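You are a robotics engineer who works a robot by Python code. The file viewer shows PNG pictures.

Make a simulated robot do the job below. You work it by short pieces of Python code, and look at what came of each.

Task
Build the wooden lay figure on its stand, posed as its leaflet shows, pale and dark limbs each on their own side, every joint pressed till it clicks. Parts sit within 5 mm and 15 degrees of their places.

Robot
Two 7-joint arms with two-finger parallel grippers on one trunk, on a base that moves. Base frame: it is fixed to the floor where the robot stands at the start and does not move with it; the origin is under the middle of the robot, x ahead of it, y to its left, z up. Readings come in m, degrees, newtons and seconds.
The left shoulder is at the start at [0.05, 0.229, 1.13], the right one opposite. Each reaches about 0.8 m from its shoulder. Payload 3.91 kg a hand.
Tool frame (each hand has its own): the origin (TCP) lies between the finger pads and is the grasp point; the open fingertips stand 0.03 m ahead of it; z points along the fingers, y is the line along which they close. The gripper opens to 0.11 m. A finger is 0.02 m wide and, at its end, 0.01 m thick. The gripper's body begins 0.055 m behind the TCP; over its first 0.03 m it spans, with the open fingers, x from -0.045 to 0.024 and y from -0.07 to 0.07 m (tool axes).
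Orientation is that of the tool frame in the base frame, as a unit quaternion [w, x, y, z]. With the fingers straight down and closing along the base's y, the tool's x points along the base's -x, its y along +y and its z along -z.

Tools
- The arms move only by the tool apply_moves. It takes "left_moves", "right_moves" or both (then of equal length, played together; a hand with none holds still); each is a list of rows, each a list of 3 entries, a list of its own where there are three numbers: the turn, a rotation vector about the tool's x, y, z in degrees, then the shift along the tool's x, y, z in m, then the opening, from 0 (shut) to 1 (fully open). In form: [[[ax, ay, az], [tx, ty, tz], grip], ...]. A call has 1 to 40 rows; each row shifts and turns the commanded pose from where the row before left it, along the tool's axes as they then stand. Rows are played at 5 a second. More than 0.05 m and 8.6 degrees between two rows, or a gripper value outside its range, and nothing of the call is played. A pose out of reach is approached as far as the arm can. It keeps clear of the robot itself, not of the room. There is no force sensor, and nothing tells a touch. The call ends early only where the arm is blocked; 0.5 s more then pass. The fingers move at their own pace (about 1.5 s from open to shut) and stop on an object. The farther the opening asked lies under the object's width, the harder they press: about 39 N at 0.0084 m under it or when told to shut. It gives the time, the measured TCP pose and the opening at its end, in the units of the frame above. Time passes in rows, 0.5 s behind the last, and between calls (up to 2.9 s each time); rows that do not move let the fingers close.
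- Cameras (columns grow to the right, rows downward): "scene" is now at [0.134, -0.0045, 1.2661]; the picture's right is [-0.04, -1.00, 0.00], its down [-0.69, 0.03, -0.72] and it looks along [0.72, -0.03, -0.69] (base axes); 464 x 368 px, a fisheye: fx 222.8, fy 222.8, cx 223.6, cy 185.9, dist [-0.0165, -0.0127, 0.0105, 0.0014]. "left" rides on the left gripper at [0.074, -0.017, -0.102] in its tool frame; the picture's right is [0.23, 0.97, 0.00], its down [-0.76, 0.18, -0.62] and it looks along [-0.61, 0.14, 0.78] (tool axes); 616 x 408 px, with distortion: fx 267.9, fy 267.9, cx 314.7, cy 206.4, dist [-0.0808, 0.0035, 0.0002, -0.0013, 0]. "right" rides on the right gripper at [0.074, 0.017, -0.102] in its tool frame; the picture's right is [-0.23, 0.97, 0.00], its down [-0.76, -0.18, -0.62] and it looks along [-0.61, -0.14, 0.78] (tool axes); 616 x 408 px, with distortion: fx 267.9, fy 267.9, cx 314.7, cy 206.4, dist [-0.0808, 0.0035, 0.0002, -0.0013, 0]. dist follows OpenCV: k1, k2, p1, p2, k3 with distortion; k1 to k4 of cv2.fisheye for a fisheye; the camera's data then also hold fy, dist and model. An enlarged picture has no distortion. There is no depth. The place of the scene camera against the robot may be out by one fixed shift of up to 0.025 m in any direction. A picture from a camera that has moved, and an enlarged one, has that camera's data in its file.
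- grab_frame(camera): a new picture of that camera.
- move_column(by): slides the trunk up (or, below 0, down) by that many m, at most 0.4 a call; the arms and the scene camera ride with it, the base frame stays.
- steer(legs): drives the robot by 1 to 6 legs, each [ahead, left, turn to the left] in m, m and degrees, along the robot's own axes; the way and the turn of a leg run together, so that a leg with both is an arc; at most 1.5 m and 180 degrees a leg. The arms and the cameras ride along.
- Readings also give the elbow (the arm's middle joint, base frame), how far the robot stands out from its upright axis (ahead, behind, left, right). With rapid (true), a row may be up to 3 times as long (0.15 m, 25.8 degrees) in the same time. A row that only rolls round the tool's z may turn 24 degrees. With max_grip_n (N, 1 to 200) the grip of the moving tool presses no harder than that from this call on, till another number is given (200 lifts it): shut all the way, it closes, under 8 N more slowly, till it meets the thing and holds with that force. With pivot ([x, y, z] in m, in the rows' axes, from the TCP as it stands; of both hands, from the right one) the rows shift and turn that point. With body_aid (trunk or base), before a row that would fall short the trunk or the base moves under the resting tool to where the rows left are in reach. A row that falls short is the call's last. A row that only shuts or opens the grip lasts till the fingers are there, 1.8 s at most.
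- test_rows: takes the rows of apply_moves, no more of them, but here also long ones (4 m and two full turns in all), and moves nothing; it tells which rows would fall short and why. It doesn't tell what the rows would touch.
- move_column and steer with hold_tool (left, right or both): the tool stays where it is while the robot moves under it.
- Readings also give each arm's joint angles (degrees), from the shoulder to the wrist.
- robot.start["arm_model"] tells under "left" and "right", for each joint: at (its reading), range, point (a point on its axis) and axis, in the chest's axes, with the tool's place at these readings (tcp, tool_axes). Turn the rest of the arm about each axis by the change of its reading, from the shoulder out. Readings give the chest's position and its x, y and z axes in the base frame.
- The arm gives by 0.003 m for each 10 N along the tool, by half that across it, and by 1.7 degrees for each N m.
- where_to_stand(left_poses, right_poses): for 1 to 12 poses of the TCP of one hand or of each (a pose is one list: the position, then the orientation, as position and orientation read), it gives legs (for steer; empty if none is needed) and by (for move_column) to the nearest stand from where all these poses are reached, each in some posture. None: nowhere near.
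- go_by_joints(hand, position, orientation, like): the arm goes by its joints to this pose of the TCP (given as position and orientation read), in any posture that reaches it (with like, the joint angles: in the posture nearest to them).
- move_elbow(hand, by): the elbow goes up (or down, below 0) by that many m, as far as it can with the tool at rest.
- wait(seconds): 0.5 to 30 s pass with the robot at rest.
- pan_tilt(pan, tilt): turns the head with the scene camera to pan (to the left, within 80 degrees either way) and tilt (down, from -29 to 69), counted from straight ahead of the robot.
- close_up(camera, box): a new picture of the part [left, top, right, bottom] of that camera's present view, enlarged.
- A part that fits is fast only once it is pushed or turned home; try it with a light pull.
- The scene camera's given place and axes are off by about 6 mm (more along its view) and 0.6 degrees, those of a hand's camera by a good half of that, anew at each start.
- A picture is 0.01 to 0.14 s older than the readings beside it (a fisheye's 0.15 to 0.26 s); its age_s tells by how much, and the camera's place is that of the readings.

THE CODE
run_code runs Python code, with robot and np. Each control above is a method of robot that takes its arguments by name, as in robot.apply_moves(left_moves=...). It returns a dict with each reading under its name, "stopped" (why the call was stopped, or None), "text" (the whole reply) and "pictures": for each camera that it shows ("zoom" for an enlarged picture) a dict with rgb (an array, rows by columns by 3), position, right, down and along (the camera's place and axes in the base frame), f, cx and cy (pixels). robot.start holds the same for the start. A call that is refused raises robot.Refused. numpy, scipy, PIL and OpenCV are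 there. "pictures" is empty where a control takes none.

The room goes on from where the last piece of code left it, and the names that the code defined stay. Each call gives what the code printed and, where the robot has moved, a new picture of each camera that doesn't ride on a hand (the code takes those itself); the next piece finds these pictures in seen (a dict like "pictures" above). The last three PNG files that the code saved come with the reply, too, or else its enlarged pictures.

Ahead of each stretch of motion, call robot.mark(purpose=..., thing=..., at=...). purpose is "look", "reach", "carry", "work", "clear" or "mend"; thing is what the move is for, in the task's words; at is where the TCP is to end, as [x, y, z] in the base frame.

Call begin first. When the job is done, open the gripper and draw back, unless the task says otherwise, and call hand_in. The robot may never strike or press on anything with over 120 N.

Request:
begin()

```text
The code runs in /workdir/runs/start0.
time_s: 0.0
left_position: [0.4598, 0.1354, 1.0324]
left_orientation: [0.001, 0.0, 1.0, 0.001]
left_grip_width: 0.1097
left_joint angles: [101.0, 35.5, -87.7, 97.8, -79.9, 97.3, -116.8]
left_elbow: [0.3087, 0.3929, 1.1813]
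right_position: [0.2665, -0.1093, 1.1316]
right_orientation: [-0.001, 0.0, 1.0, 0.0]
right_grip_width: 0.11
right_joint angles: [99.1, 30.4, -55.5, 126.0, -58.2, 115.2, -74.7]
right_elbow: [0.3191, -0.3723, 1.1846]
trunk travel left (down, up): [-0.35, 0.153]
robot x, y, heading: [0.0032, -0.0008, -0.1]
stands out: [0.506, 0.295, 0.454, 0.441]
chest position: [-0.0004, -0.0006, 1.1288]
chest axes: [[1.0, 0.0, 0.0], [0.0, 1.0, 0.0], [0.0, 0.0, 1.0]]
head pan, tilt: [-2.5, 43.6]
at 0 s; pictures: scene
```

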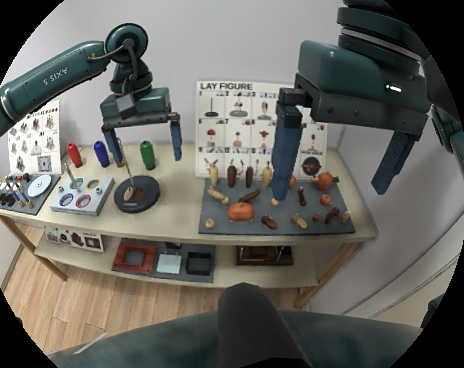

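```python
import json
print({k:(v if k not in('pictures','text') else None) for k,v in robot.start.items()})
from PIL import Image
def save(p,name): Image.fromarray(p['rgb']).save(name)
r=robot.close_up(camera='scene',box=[185,70,345,190]); save(r['pictures']['zoom'],'a.png'); print(r['pictures']['zoom']['rgb'].shape, r['text'])
r=robot.close_up(camera='scene',box=[190,155,360,250]); save(r['pictures']['zoom'],'b.png')
r=robot.close_up(camera='scene',box=[95,125,185,225]); save(r['pictures']['zoom'],'c.png')
```

```text
{'stopped': None, 'text': None, 'time_s': 0.0, 'left_position': [0.4598, 0.1354, 1.0324], 'left_orientation': [0.001, 0.0, 1.0, 0.001], 'left_grip_width': 0.1097, 'left_joint angles': [101.0, 35.5, -87.7, 97.8, -79.9, 97.3, -116.8], 'left_elbow': [0.3087, 0.3929, 1.1813], 'right_position': [0.2665, -0.1093, 1.1316], 'right_orientation': [-0.001, 0.0, 1.0, 0.0], 'right_grip_width': 0.11, 'right_joint angles': [99.1, 30.4, -55.5, 126.0, -58.2, 115.2, -74.7], 'right_elbow': [0.3191, -0.3723, 1.1846], 'trunk travel left (down, up)': [-0.35, 0.153], 'robot x, y, heading': [0.0032, -0.0008, -0.1], 'stands out': [0.506, 0.295, 0.454, 0.441], 'chest position': [-0.0004, -0.0006, 1.1288], 'chest axes': [[1.0, 0.0, 0.0], [0.0, 1.0, 0.0], [0.0, 0.0, 1.0]], 'head pan, tilt': [-2.5, 43.6], 'pictures': None, 'arm_model': {'left': {'at': [101.03, 35.48, -87.71, 97.82, -79.91, 97.3, -116.83], 'range': [[-66.0, 170.0], [-23.0, 147.0], [-147.0, 147.0], [2.0, 144.0], [-164.0, 164.0], [-115.0, 115.0], [-172.0, 172.0]], 'point': [[0.05, 0.1646, 0.0], [0.05, 0.229, 0.0], [0.1243, 0.283, 0.0145], [0.309, 0.3927, 0.0513], [0.3693, 0.317, 0.0671], [0.4606, 0.1364, 0.0931], [0.4607, 0.1364, 0.0381]], 'axis': [[0.0, -1.0, 0.0], [-0.1914, 0.0, 0.9815], [-0.7993, -0.5804, -0.1559],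 [0.214, -0.0325, -0.9763], [-0.4475, 0.8851, -0.1276], [0.8923, 0.4513, 0.001], [-0.0011, 0.0, 1.0]], 'slides': [False, False, False, False, False, False, False], 'tcp': [0.4609, 0.1364, -0.0969], 'tool_axes': [[-1.0, 0.0, -0.0011], [0.0, 1.0, 0.0], [0.0011, 0.0, -1.0]]}, 'right': {'at': [99.05, 30.44, -55.53, 125.99, -58.21, 115.16, -74.72], 'range': [[-66.0, 170.0], [-23.0, 147.0], [-147.0, 147.0], [2.0, 144.0], [-164.0, 164.0], [-115.0, 115.0], [-172.0, 172.0]], 'point': [[0.05, -0.1646, 0.0], [0.05, -0.229, 0.0], [0.1292, -0.2761, 0.0126], [0.3204, -0.3718, 0.0545], [0.3151, -0.2879, 0.1049], [0.2664, -0.1098, 0.1918], [0.2664, -0.1098, 0.1368]], 'axis': [[0.0, -1.0, 0.0], [0.1573, 0.0, -0.9875], [0.8514, -0.5066, 0.1357], [-0.4129, -0.488, 0.769], [-0.2387, 0.8728, 0.4257], [-0.9646, -0.2637, -0.0001], [0.0, 0.0006, -1.0]], 'slides': [False, False, False, False, False, False, False], 'tcp': [0.2664, -0.1097, 0.0018], 'tool_axes': [[-1.0, -0.0002, 0.0], [-0.0002, 1.0, 0.0006], [0.0, 0.0006, -1.0]]}}}
(464, 464, 3) 2.35 times; it has an f, cx and cy of its own
at 0 s; pictures: a.png, b.png, c.png
```

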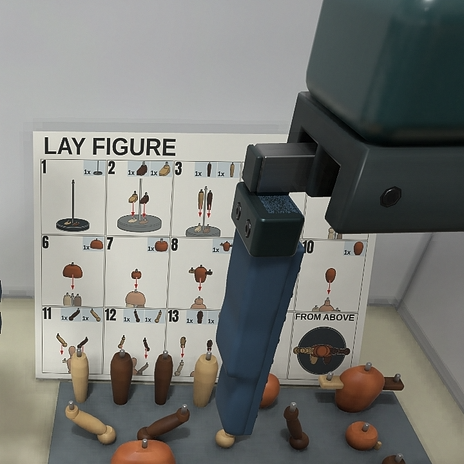

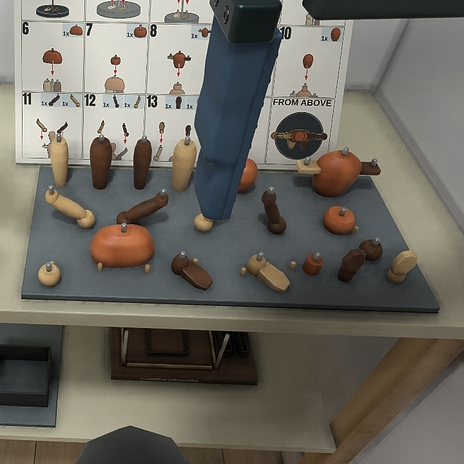

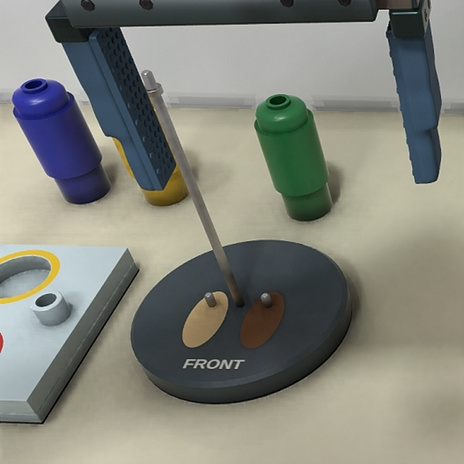

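```python
for c in ['left','right']:
    r=robot.grab_frame(camera=c); p=r['pictures'][c]; save(p,c+'.png'); print({k:v for k,v in p.items() if k!='rgb'})
print({k:v for k,v in robot.start['pictures']['scene'].items() if k!='rgb'})
```

```text
{'position': array([0.3869, 0.1198, 1.1357]), 'right': array([-2.273e-01,  9.738e-01,  5.000e-04]), 'down': array([0.7613, 0.1774, 0.6237]), 'along': array([ 0.6072,  0.1422, -0.7818]), 'f': 267.9, 'cx': 314.7, 'cy': 206.4, 'fy': 267.9, 'dist': array([-0.0808,  0.0035,  0.0002, -0.0013,  0.    ]), 'model': 'radial', 'age_s': 0.03}
{'position': array([ 0.1924, -0.0922,  1.2343]), 'right': array([0.2253, 0.9743, 0.0016]), 'down': array([ 0.7613, -0.177 ,  0.6237]), 'along': array([ 0.6079, -0.1394, -0.7817]), 'f': 267.9, 'cx': 314.7, 'cy': 206.4, 'fy': 267.9, 'dist': array([-0.0808,  0.0035,  0.0002, -0.0013,  0.    ]), 'model': 'radial', 'age_s': 0.025}
{'position': array([ 0.134 , -0.0045,  1.2661]), 'right': array([-0.0432, -0.9991,  0.    ]), 'down': array([-0.6887,  0.0298, -0.7244]), 'along': array([ 0.7237, -0.0313, -0.6894]), 'f': 222.8, 'cx': 223.6, 'cy': 185.9, 'fy': 222.8, 'dist': array([-0.0165, -0.0127,  0.0105,  0.0014]), 'model': 'fisheye', 'age_s': 0.165}
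at 0 s; pictures: left.png, right.png
```

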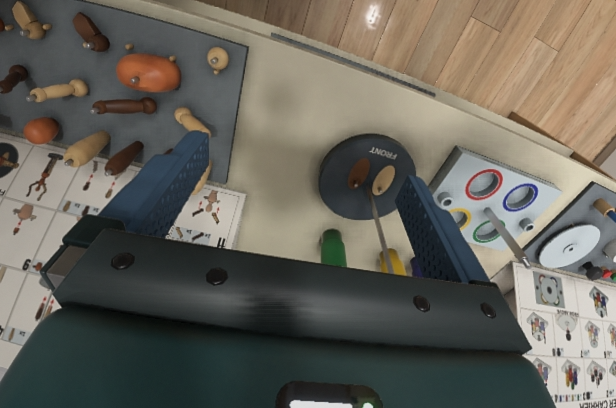

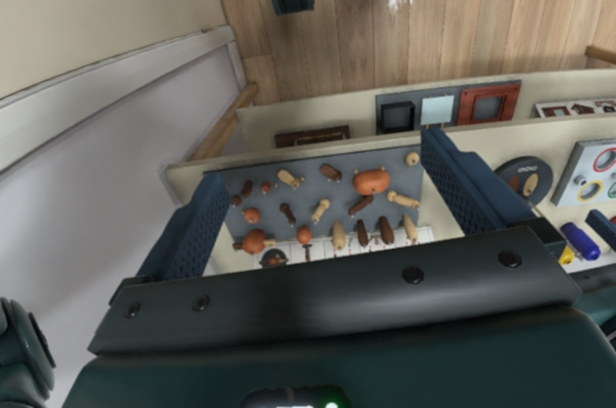

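```python
def zoom(cam,box,name=None,scale=1,rot=False):
    r=robot.close_up(camera=cam,box=[int(b) for b in box]); p=r['pictures']['zoom']
    if name:
        im=Image.fromarray(p['rgb'])
        if scale!=1: im=im.resize((int(im.width*scale),int(im.height*scale)),Image.LANCZOS)
        if rot: im=im.rotate(180)
        im.save(name)
    return p
zoom('scene',[195,92,255,152],'a.png',2)
zoom('scene',[235,92,295,152],'b.png',2)
zoom('scene',[195,135,275,195],'c.png',2)
```

```text
at 0 s; pictures: a.png, b.png, c.png
```

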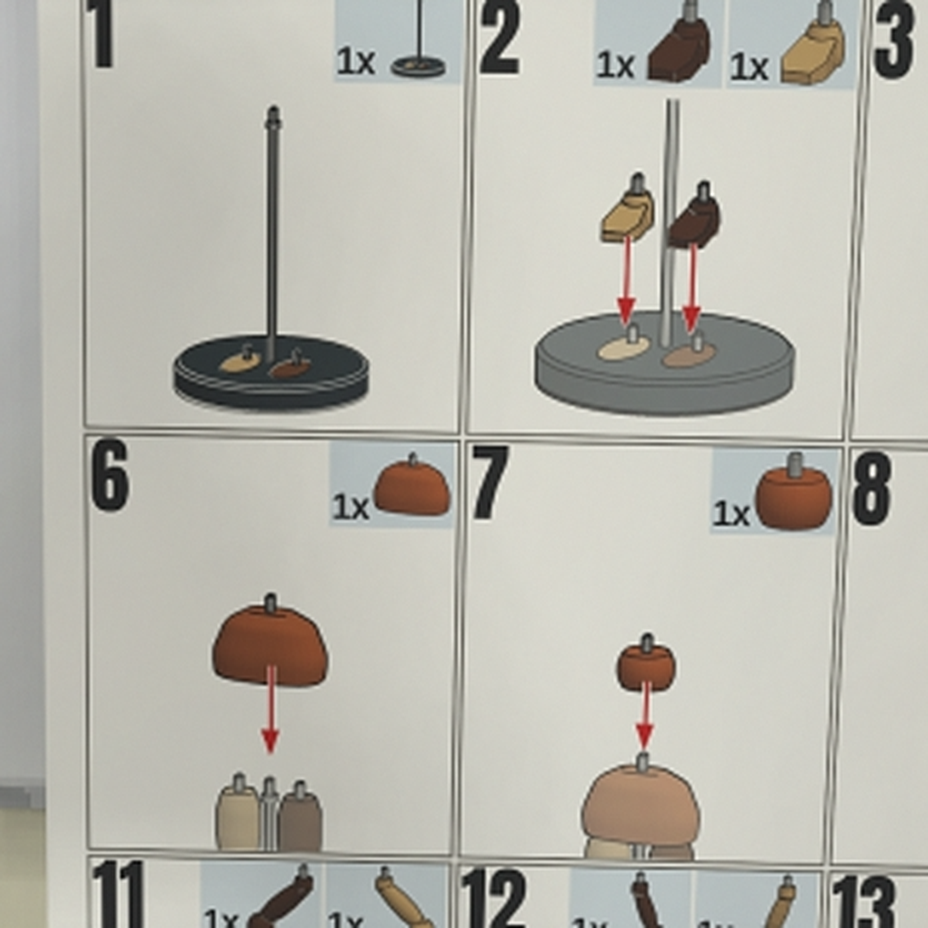

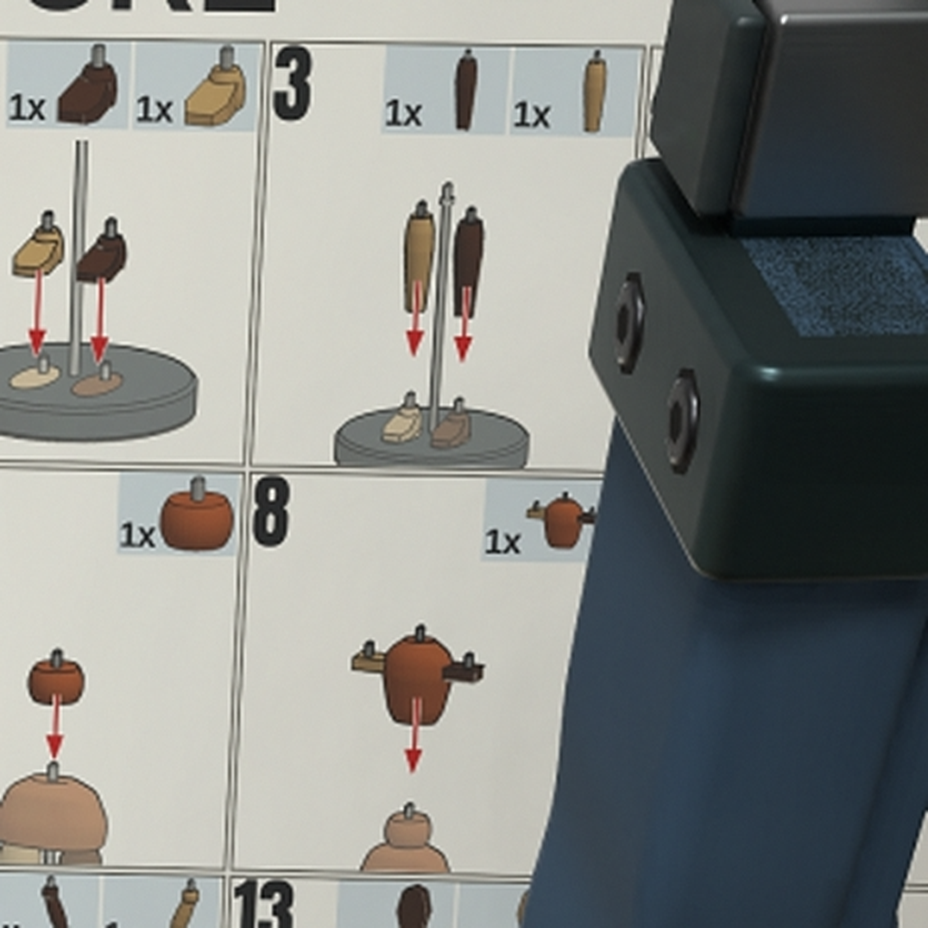

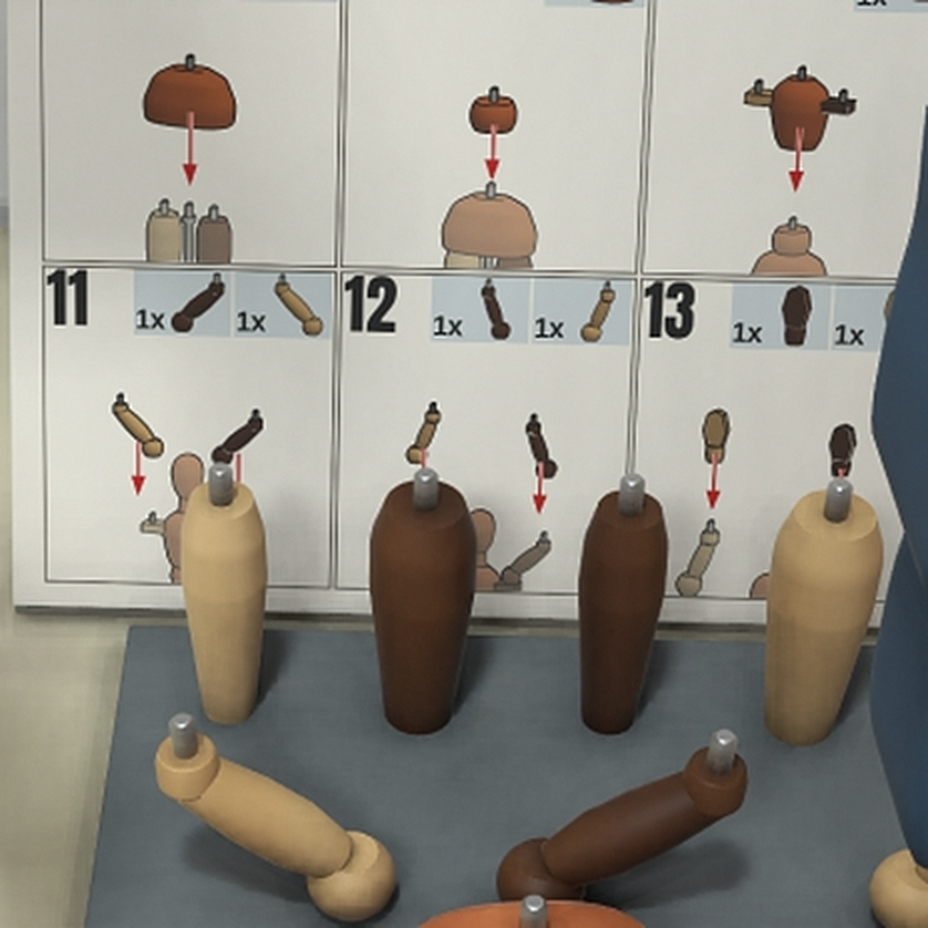

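```python
zoom('scene',[280,120,340,180],'a.png',2)
zoom('scene',[195,160,275,240],'b.png',2)
zoom('scene',[275,160,355,240],'c.png',2)
```

```text
at 0 s; pictures: a.png, b.png, c.png
```

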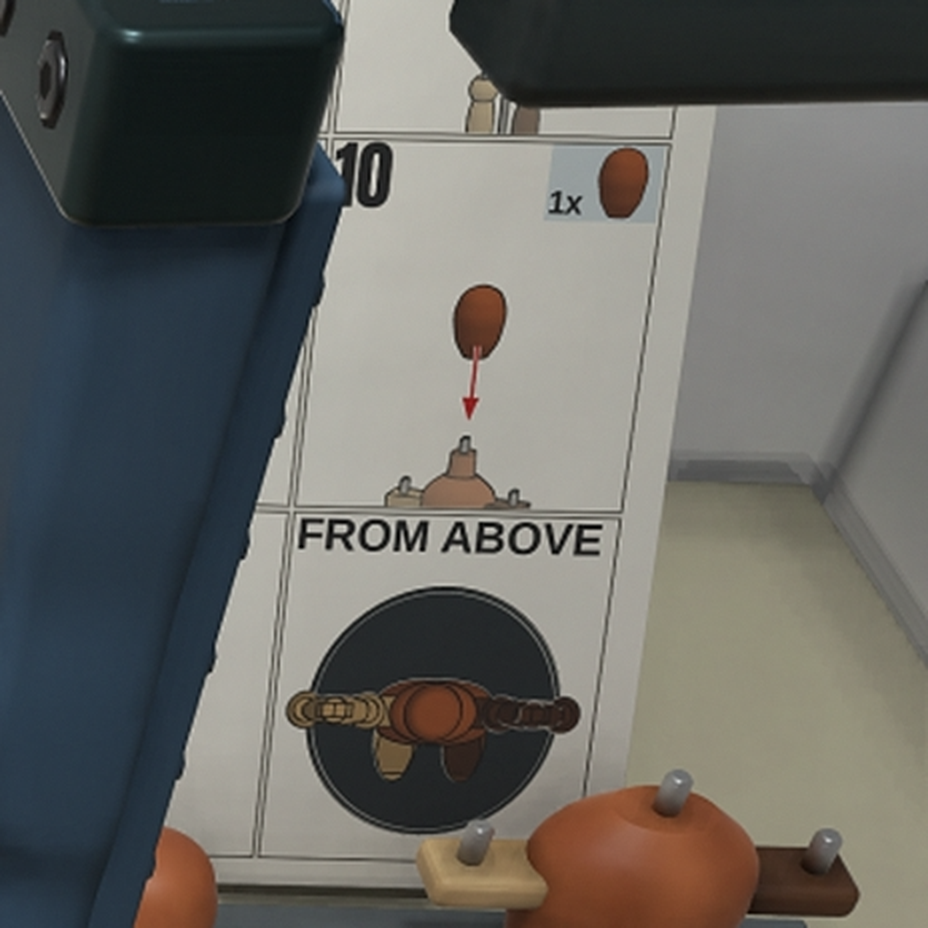

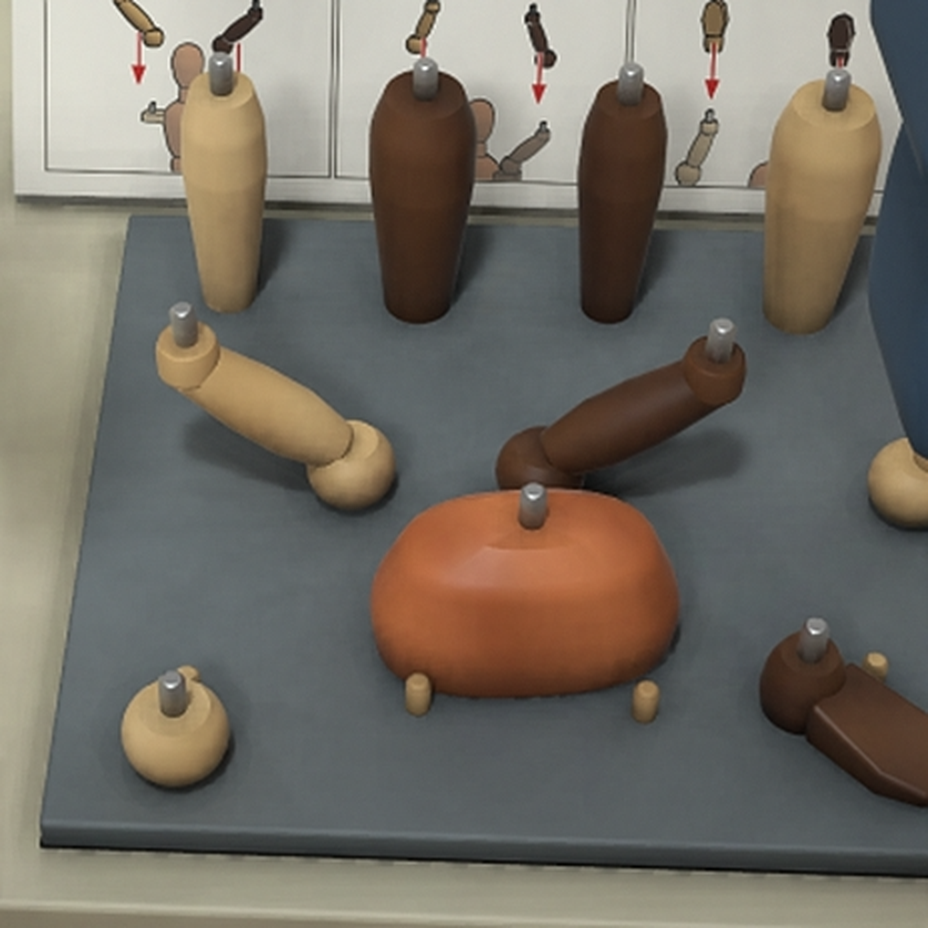

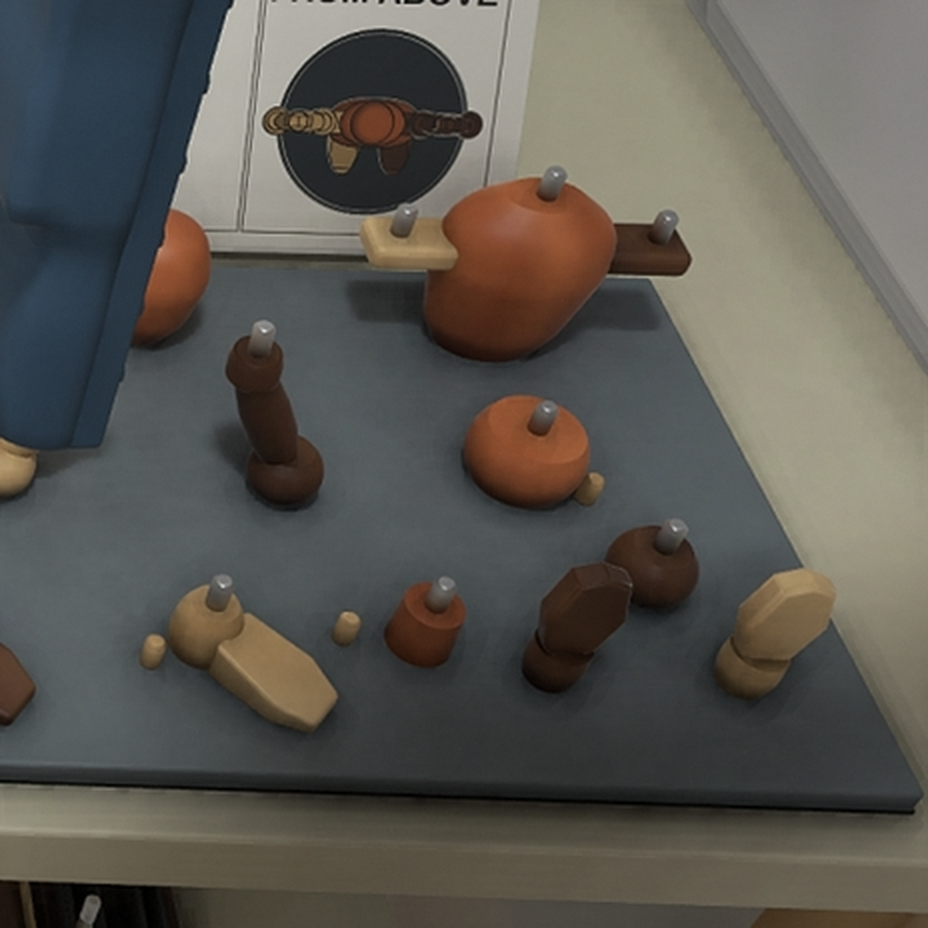

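```python
zoom('left',[0,120,140,260],'a.png',1.5,True)
zoom('left',[0,220,140,360],'b.png',1.5,True)
zoom('left',[0,0,240,200],'c.png',1.5,True)
```

```text
at 0 s; pictures: a.png, b.png, c.png
```

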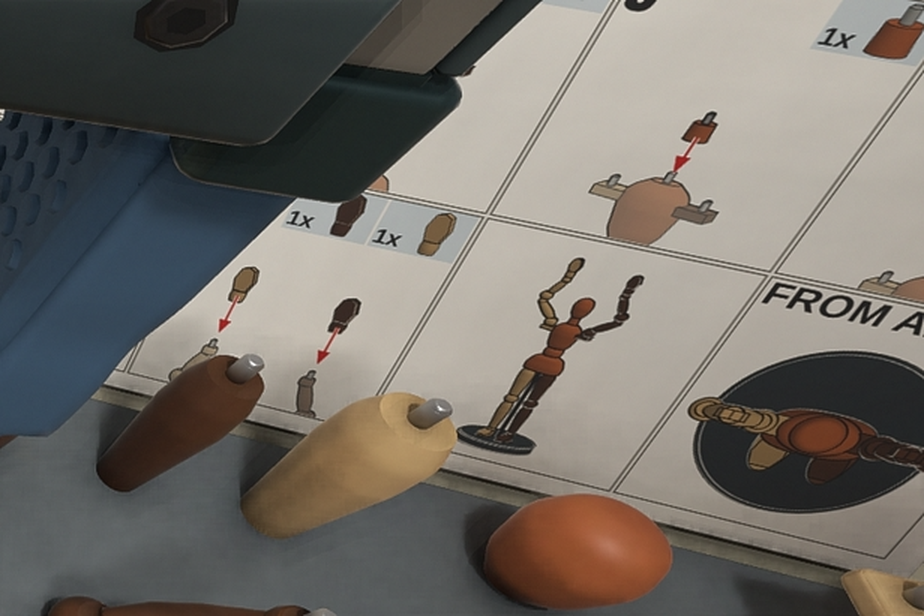

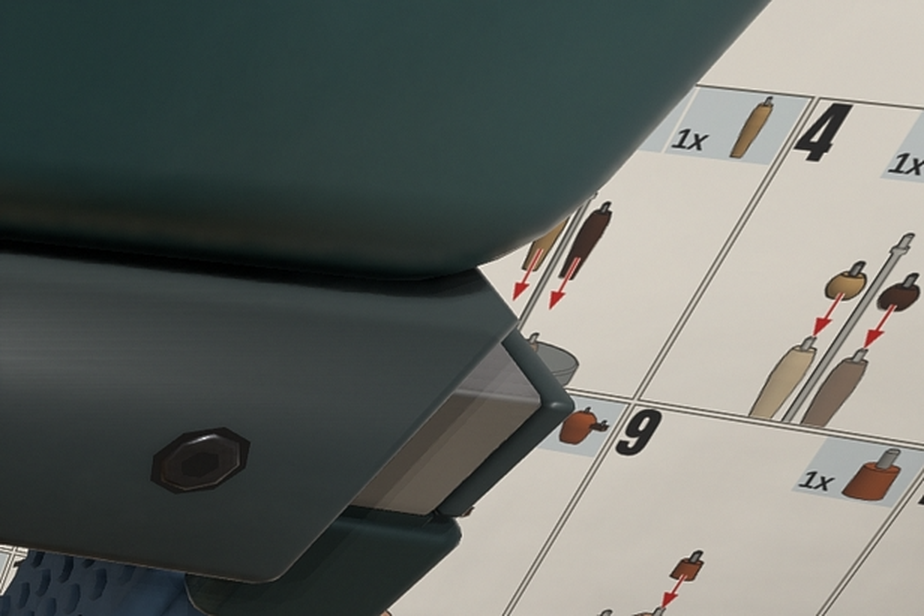

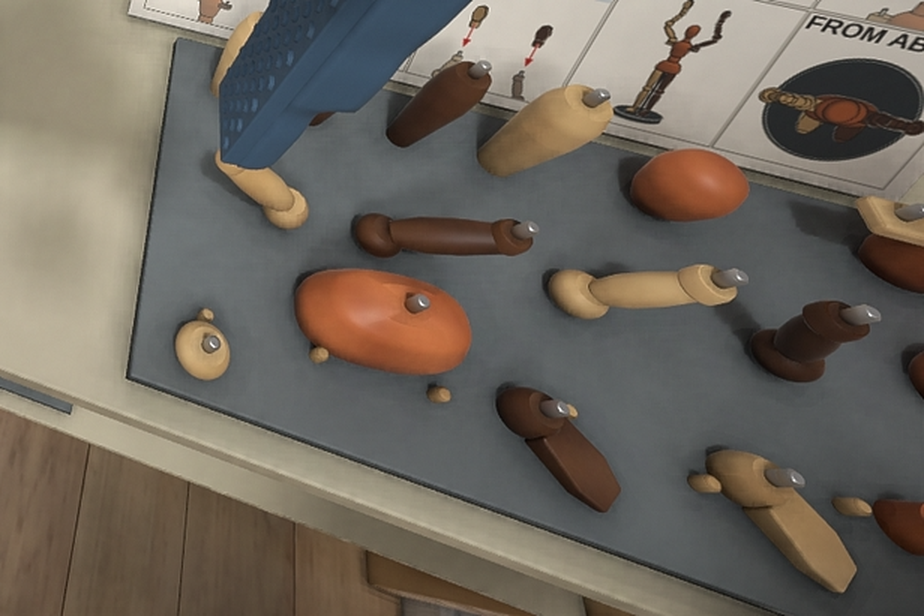

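```python
import cv2, pickle
from PIL import ImageDraw
from scipy.spatial.transform import Rotation as Rot
from scipy.optimize import least_squares
np.set_printoptions(precision=4,suppress=True,linewidth=160)
def ray(p,u,v):
    x=(u-p['cx'])/p['f']; y=(v-p['cy'])/p.get('fy',p['f'])
    d=p['right']*x+p['down']*y+p['along']
    return np.array(p['position'],float), d/np.linalg.norm(d)
def tri(rays):
    A=np.zeros((3,3)); b=np.zeros(3)
    for o,d in rays:
        M=np.eye(3)-np.outer(d,d); A+=M; b+=M@o
    X=np.linalg.solve(A,b)
    return X,[float(np.linalg.norm(np.cross(X-o,d))) for o,d in rays]
def onz(r,z):
    o,d=r; return o+d*(z-o[2])/d[2]
def grid(p,name,scale=2,step=50):
    im=Image.fromarray(p['rgb']); im=im.resize((im.width*scale,im.height*scale),Image.LANCZOS); im.save(name)
Z={}
Z['s_st']=zoom('scene',[100,130,185,215],'a.png',2)
Z['l_st']=zoom('left',[305,120,425,240],'b.png',1.5)
Z['r_st']=zoom('right',[480,140,570,230],'c.png',1.5)
for k,p in Z.items(): print(k,p['rgb'].shape,{a:b for a,b in p.items() if a!='rgb'})
```

```text
s_st (464, 464, 3) {'position': array([ 0.134 , -0.0045,  1.2661]), 'right': array([-0.0432, -0.9991,  0.    ]), 'down': array([-0.6887,  0.0298, -0.7244]), 'along': array([ 0.7237, -0.0313, -0.6894]), 'f': 994.8, 'cx': 638.0, 'cy': 302.3, 'age_s': 0.165}
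l_st (411, 616, 3) {'position': array([0.3869, 0.1198, 1.1357]), 'right': array([-0.2273,  0.9738,  0.0005]), 'down': array([0.7613, 0.1774, 0.6237]), 'along': array([ 0.6072,  0.1422, -0.7818]), 'f': 896.2, 'cx': 135.1, 'cy': 296.3, 'age_s': 0.03}
r_st (411, 616, 3) {'position': array([ 0.1924, -0.0922,  1.2343]), 'right': array([0.2253, 0.9743, 0.0016]), 'down': array([ 0.7613, -0.177 ,  0.6237]), 'along': array([ 0.6079, -0.1394, -0.7817]), 'f': 1110.0, 'cx': -631.7, 'cy': 303.9, 'age_s': 0.025}
at 0 s; pictures: a.png, b.png, c.png
```

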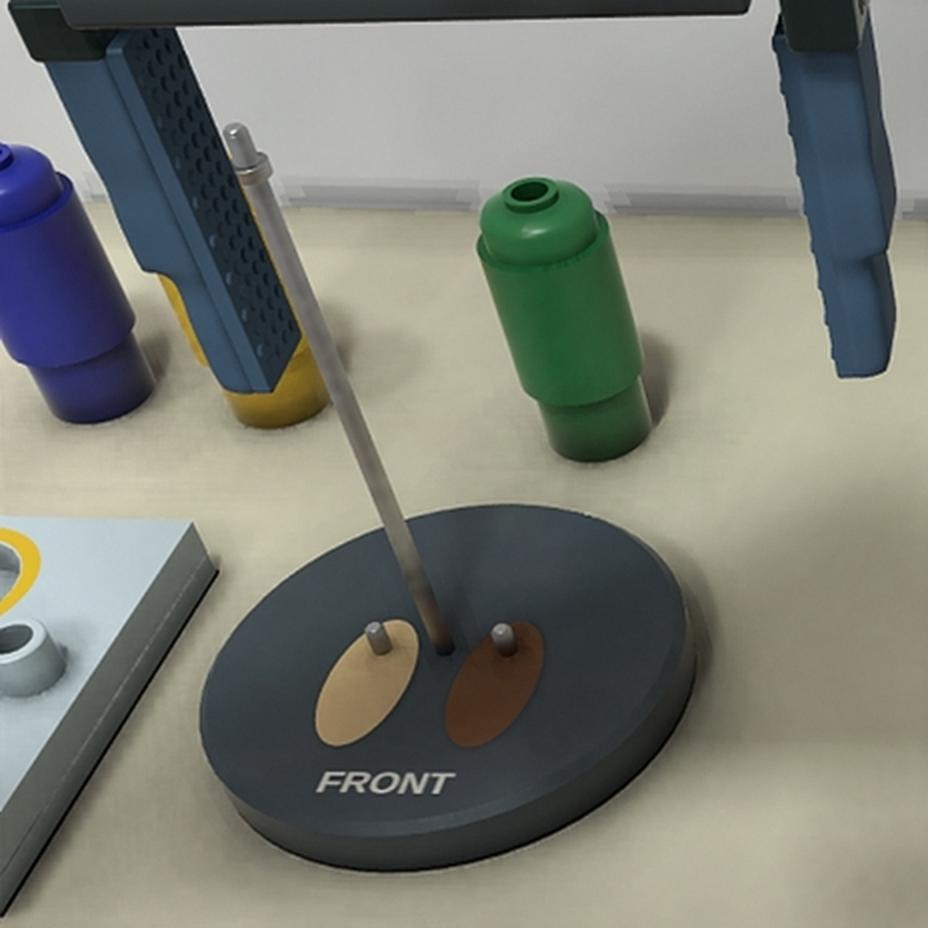

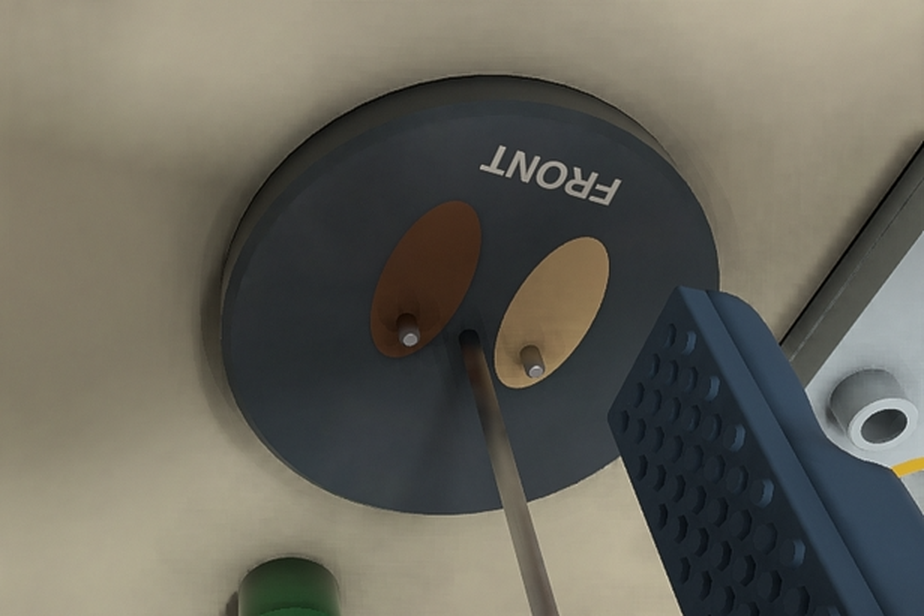

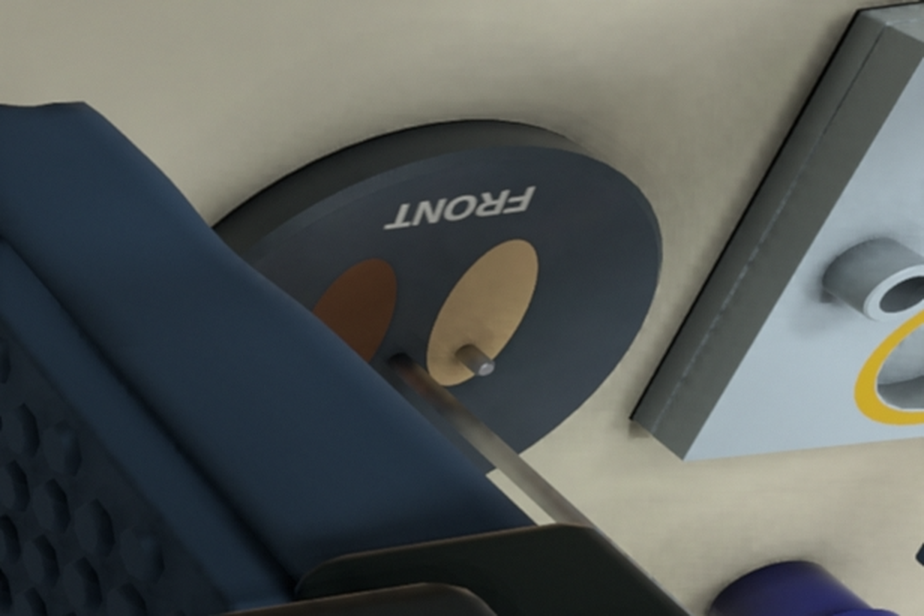

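```python
def R_(k,u,v,s): return ray(Z[k],(u+.5)/s-.5,(v+.5)/s-.5)
print('pale pin top', tri([R_('s_st',373,627,2),R_('l_st',535,370,1.5),R_('r_st',486,369,1.5)]))
print('pale pin top LR', tri([R_('l_st',535,370,1.5),R_('r_st',486,369,1.5)]))
print('dark pin top', tri([R_('s_st',501,629,2),R_('l_st',410,339,1.5)]))
print('rod base', tri([R_('s_st',445,648,2),R_('l_st',469,338,1.5),R_('r_st',400,362,1.5)]))
print('F', tri([R_('s_st',317,792,2),R_('l_st',620,178,1.5),R_('r_st',535,187,1.5)]))
Z['s_m']=zoom('scene',[195,150,360,245],'a.png',2)
Z['l_m']=zoom('left',[0,0,250,190],'b.png',1.5)
Z['r_m']=zoom('right',[215,140,430,265],'c.png',1.5)
```

```text
pale pin top (array([0.5628, 0.247 , 0.8508]), [0.0068294286509857785, 0.0028243897707506123, 0.007989588633482678])
pale pin top LR (array([0.5774, 0.2624, 0.8263]), [0.0025707146389891437, 0.0025707146389889286])
dark pin top (array([0.5579, 0.2078, 0.8607]), [0.004319202359825429, 0.0043192023598254475])
rod base (array([0.5639, 0.2303, 0.8402]), [0.007210877418398698, 0.003385922282824418, 0.007767618583212117])
F (array([0.5126, 0.2534, 0.8356]), [0.0062507634323746685, 0.002515686338107844, 0.007950491218210063])
at 0 s; pictures: a.png, b.png, c.png
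```

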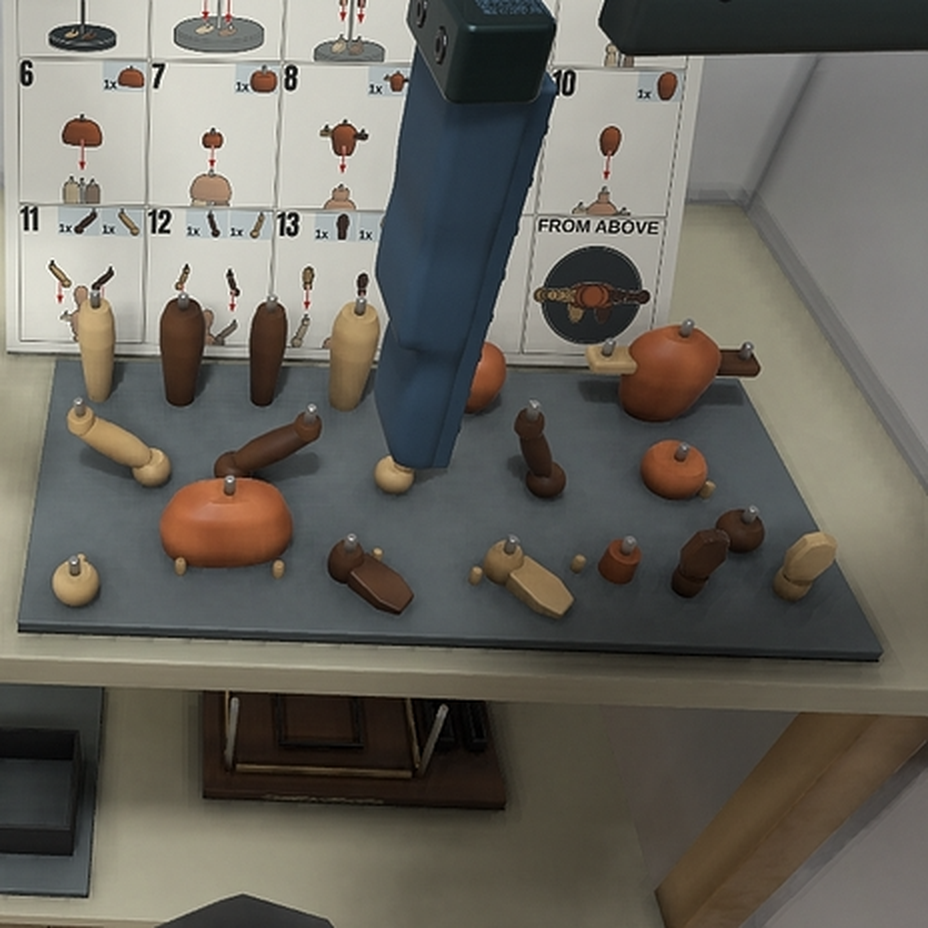

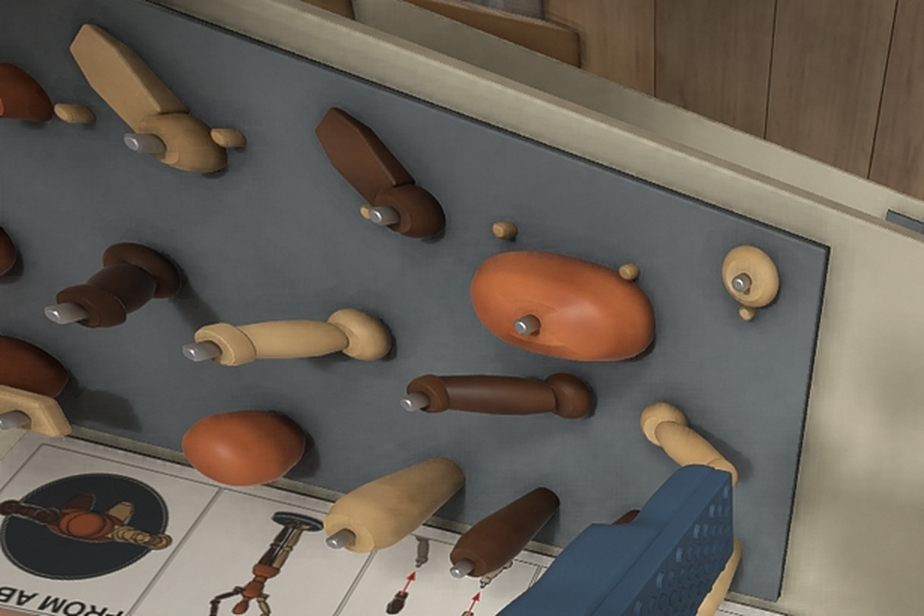

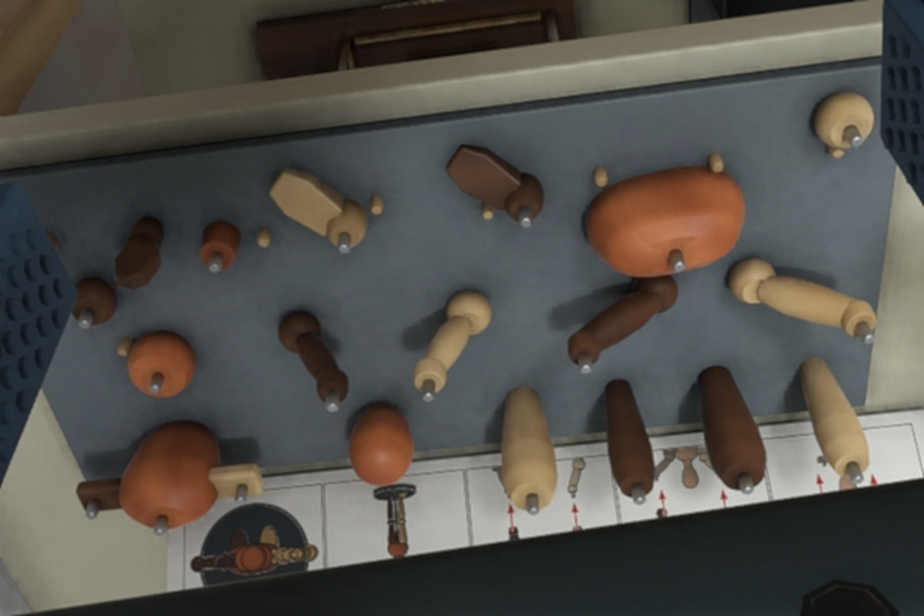

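```python
lib=r'''
import numpy as np, cv2, pickle
from PIL import Image, ImageDraw
from scipy.spatial.transform import Rotation as Rot, Slerp
from scipy.optimize import least_squares
from scipy import ndimage as ndi
def camR(p):
    M=np.stack([p['right'],p['down'],p['along']],1).astype(float)
    U,_,Vt=np.linalg.svd(M); return U@Vt
def cpose(p,cal):
    c=cal[p['cam']]; R=camR(p)
    if p['cam']=='scene':
        return np.array(p['position'])+c[3:6], R@Rot.from_rotvec(c[:3]).as_matrix()
    return np.array(p['position'])+R@c[3:6], R@Rot.from_rotvec(c[:3]).as_matrix()
def proj(p,X,cal):
    o,R=cpose(p,cal); Y=(np.asarray(X,float)-o)@R
    return np.stack([p['f']*Y[...,0]/Y[...,2]+p['cx'],p['f']*Y[...,1]/Y[...,2]+p['cy']],-1)
def cray(p,u,v,cal):
    o,R=cpose(p,cal); d=R@np.array([(u-p['cx'])/p['f'],(v-p['cy'])/p['f'],1.]); return o,d/np.linalg.norm(d)
'''
exec(lib)
for k in Z: Z[k]['cam']={'s':'scene','l':'left','r':'right'}[k[0]]
OBS=[]
def add(k,s,d,sig=1.0):
    for n,(u,v) in d.items(): OBS.append((k,n,(u+.5)/s-.5,(v+.5)/s-.5,sig))
add('s_m',2,dict(pshin=(96,293),dthigh=(183,296),dshin=(271,298),pthigh=(360,300),chest=(688,323),chestp=(610,342),chestd=(748,346),pup=(79,401),dup=(312,408),dfore=(534,404),waist=(684,447),pelvis=(230,480),pknee=(74,560),dfoot=(351,537),pfoot=(512,539),neck=(630,540),dknee=(754,510),matFL=(19,624),matBL=(54,361)),0.6)
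add('l_m',1.5,dict(pfoot=(131,141),dfoot=(377,215),pknee=(740,284),pelvis=(522,326),dup=(408,403),pfore=(188,351),dfore=(51,313),pthigh=(332,543),dshin=(457,572),matFL=(828,249),matBL=(779,598)),0.8)
add('r_m',1.5,dict(pknee=(856,141),pelvis=(678,267),dfoot=(526,222),pfoot=(344,248),neck=(215,267),dknee=(84,323),waist=(155,388),dfore=(333,406),pfore=(428,396),dup=(585,367),pup=(868,339),pshin=(857,478),dthigh=(747,488),dshin=(640,499),pthigh=(532,509),chestp=(240,497),chest=(159,529),chestd=(91,514)),0.7)
add('s_st',2,dict(sp=(373,627),sd=(501,629),F=(317,792)),0.7)
add('l_st',1.5,dict(sp=(535,370),sd=(410,339),F=(620,178)),0.7)
add('r_st',1.5,dict(sp=(486,369),F=(535,187)),0.8)
CAL={c:np.zeros(6) for c in ['scene','left','right']}
def bundle(OBS,CAL,extra=None):
    names=sorted({o[1] for o in OBS if sum(1 for q in OBS if q[1]==o[1])>1})
    X0=np.array([tri([cray(Z[k],u,v,CAL) for k,n,u,v,s in OBS if n==nm])[0] for nm in names])
    ob=[o for o in OBS if o[1] in names]
    def un(x): return {c:x[6*i:6*i+6] for i,c in enumerate(['scene','left','right'])},dict(zip(names,x[18:].reshape(-1,3)))
    def f(x):
        cal,P=un(x); r=[]
        for k,n,u,v,s in ob: r+=list((proj(Z[k],P[n],cal)-[u,v])/s)
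        r+=list(cal['scene'][:3]/np.radians(.5))+list(cal['scene'][3:]/.013)
        for c in ['left','right']: r+=list(cal[c][:3]/np.radians(.3))+list(cal[c][3:]/.003)
        if extra: r+=list(extra(cal,P))
        return np.array(r)
    s=least_squares(f,np.r_[CAL['scene'],CAL['left'],CAL['right'],X0.ravel()],x_scale=1e-3)
    cal,P=un(s.x); res=s.fun[:2*len(ob)].reshape(-1,2)
    return cal,P,res,ob,s
ex=lambda cal,P:[(P['matFL'][2]-P['matBL'][2])/.001,(P['sp'][2]-P['sd'][2])/.001,(P['pfoot'][2]-P['dfoot'][2])/.001,(P['pknee'][2]-P['dknee'][2])/.001,(P['pshin'][2]-P['dshin'][2])/.001]
CAL,P,res,ob,s=bundle(OBS,CAL,ex)
for c in CAL: print(c,np.degrees(CAL[c][:3]),CAL[c][3:]*1000)
for n in P: print(n,P[n])
print(np.sqrt((res**2).mean()),np.abs(res).max())
r=cray(Z['s_st'],234/2,128/2,CAL); c=(P['sp']+P['sd'])/2
print('rod top',tri([r,(c,np.array([0,0,1.]))]))
```

```text
scene [-0.3932  0.0519  0.0738] [ -2.9374  11.532  -15.8294]
left [-0.073   0.3709 -0.0081] [-0.0876  0.2767 -0.3567]
right [-0.0901 -0.3979 -0.0638] [-0.4809  0.4461 -0.146 ]
F [0.5295 0.274  0.8009]
chest [ 0.5901 -0.328   0.851 ]
chestd [ 0.5883 -0.369   0.8339]
chestp [ 0.5889 -0.2858  0.839 ]
dfoot [ 0.4713 -0.1151  0.8161]
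dfore [ 0.5236 -0.2162  0.856 ]
dknee [ 0.48   -0.3294  0.8163]
dshin [ 0.6027 -0.0871  0.8685]
dthigh [ 0.6075 -0.0375  0.8676]
dup [ 0.5335 -0.1013  0.848 ]
matBL [0.644  0.0408 0.7871]
matFL [0.4463 0.0562 0.7868]
neck [ 0.4645 -0.2583  0.8144]
pelvis [ 0.494  -0.0541  0.8381]
pfoot [ 0.4666 -0.1974  0.8161]
pfore [ 0.5271 -0.1726  0.8561]
pknee [0.4627 0.0265 0.8163]
pshin [0.6108 0.0122 0.8688]
pthigh [ 0.5991 -0.138   0.868 ]
pup [0.5439 0.0225 0.8491]
sd [0.5887 0.232  0.8087]
sp [0.5907 0.2722 0.8091]
waist [ 0.5296 -0.3141  0.8125]
0.3109686497669986 1.3778670968699203
rod top (array([0.5899, 0.2518, 0.9866]), [0.0003779942445109023, 0.00037799424451088386])
at 0 s; pictures: none, as the robot has not moved
```

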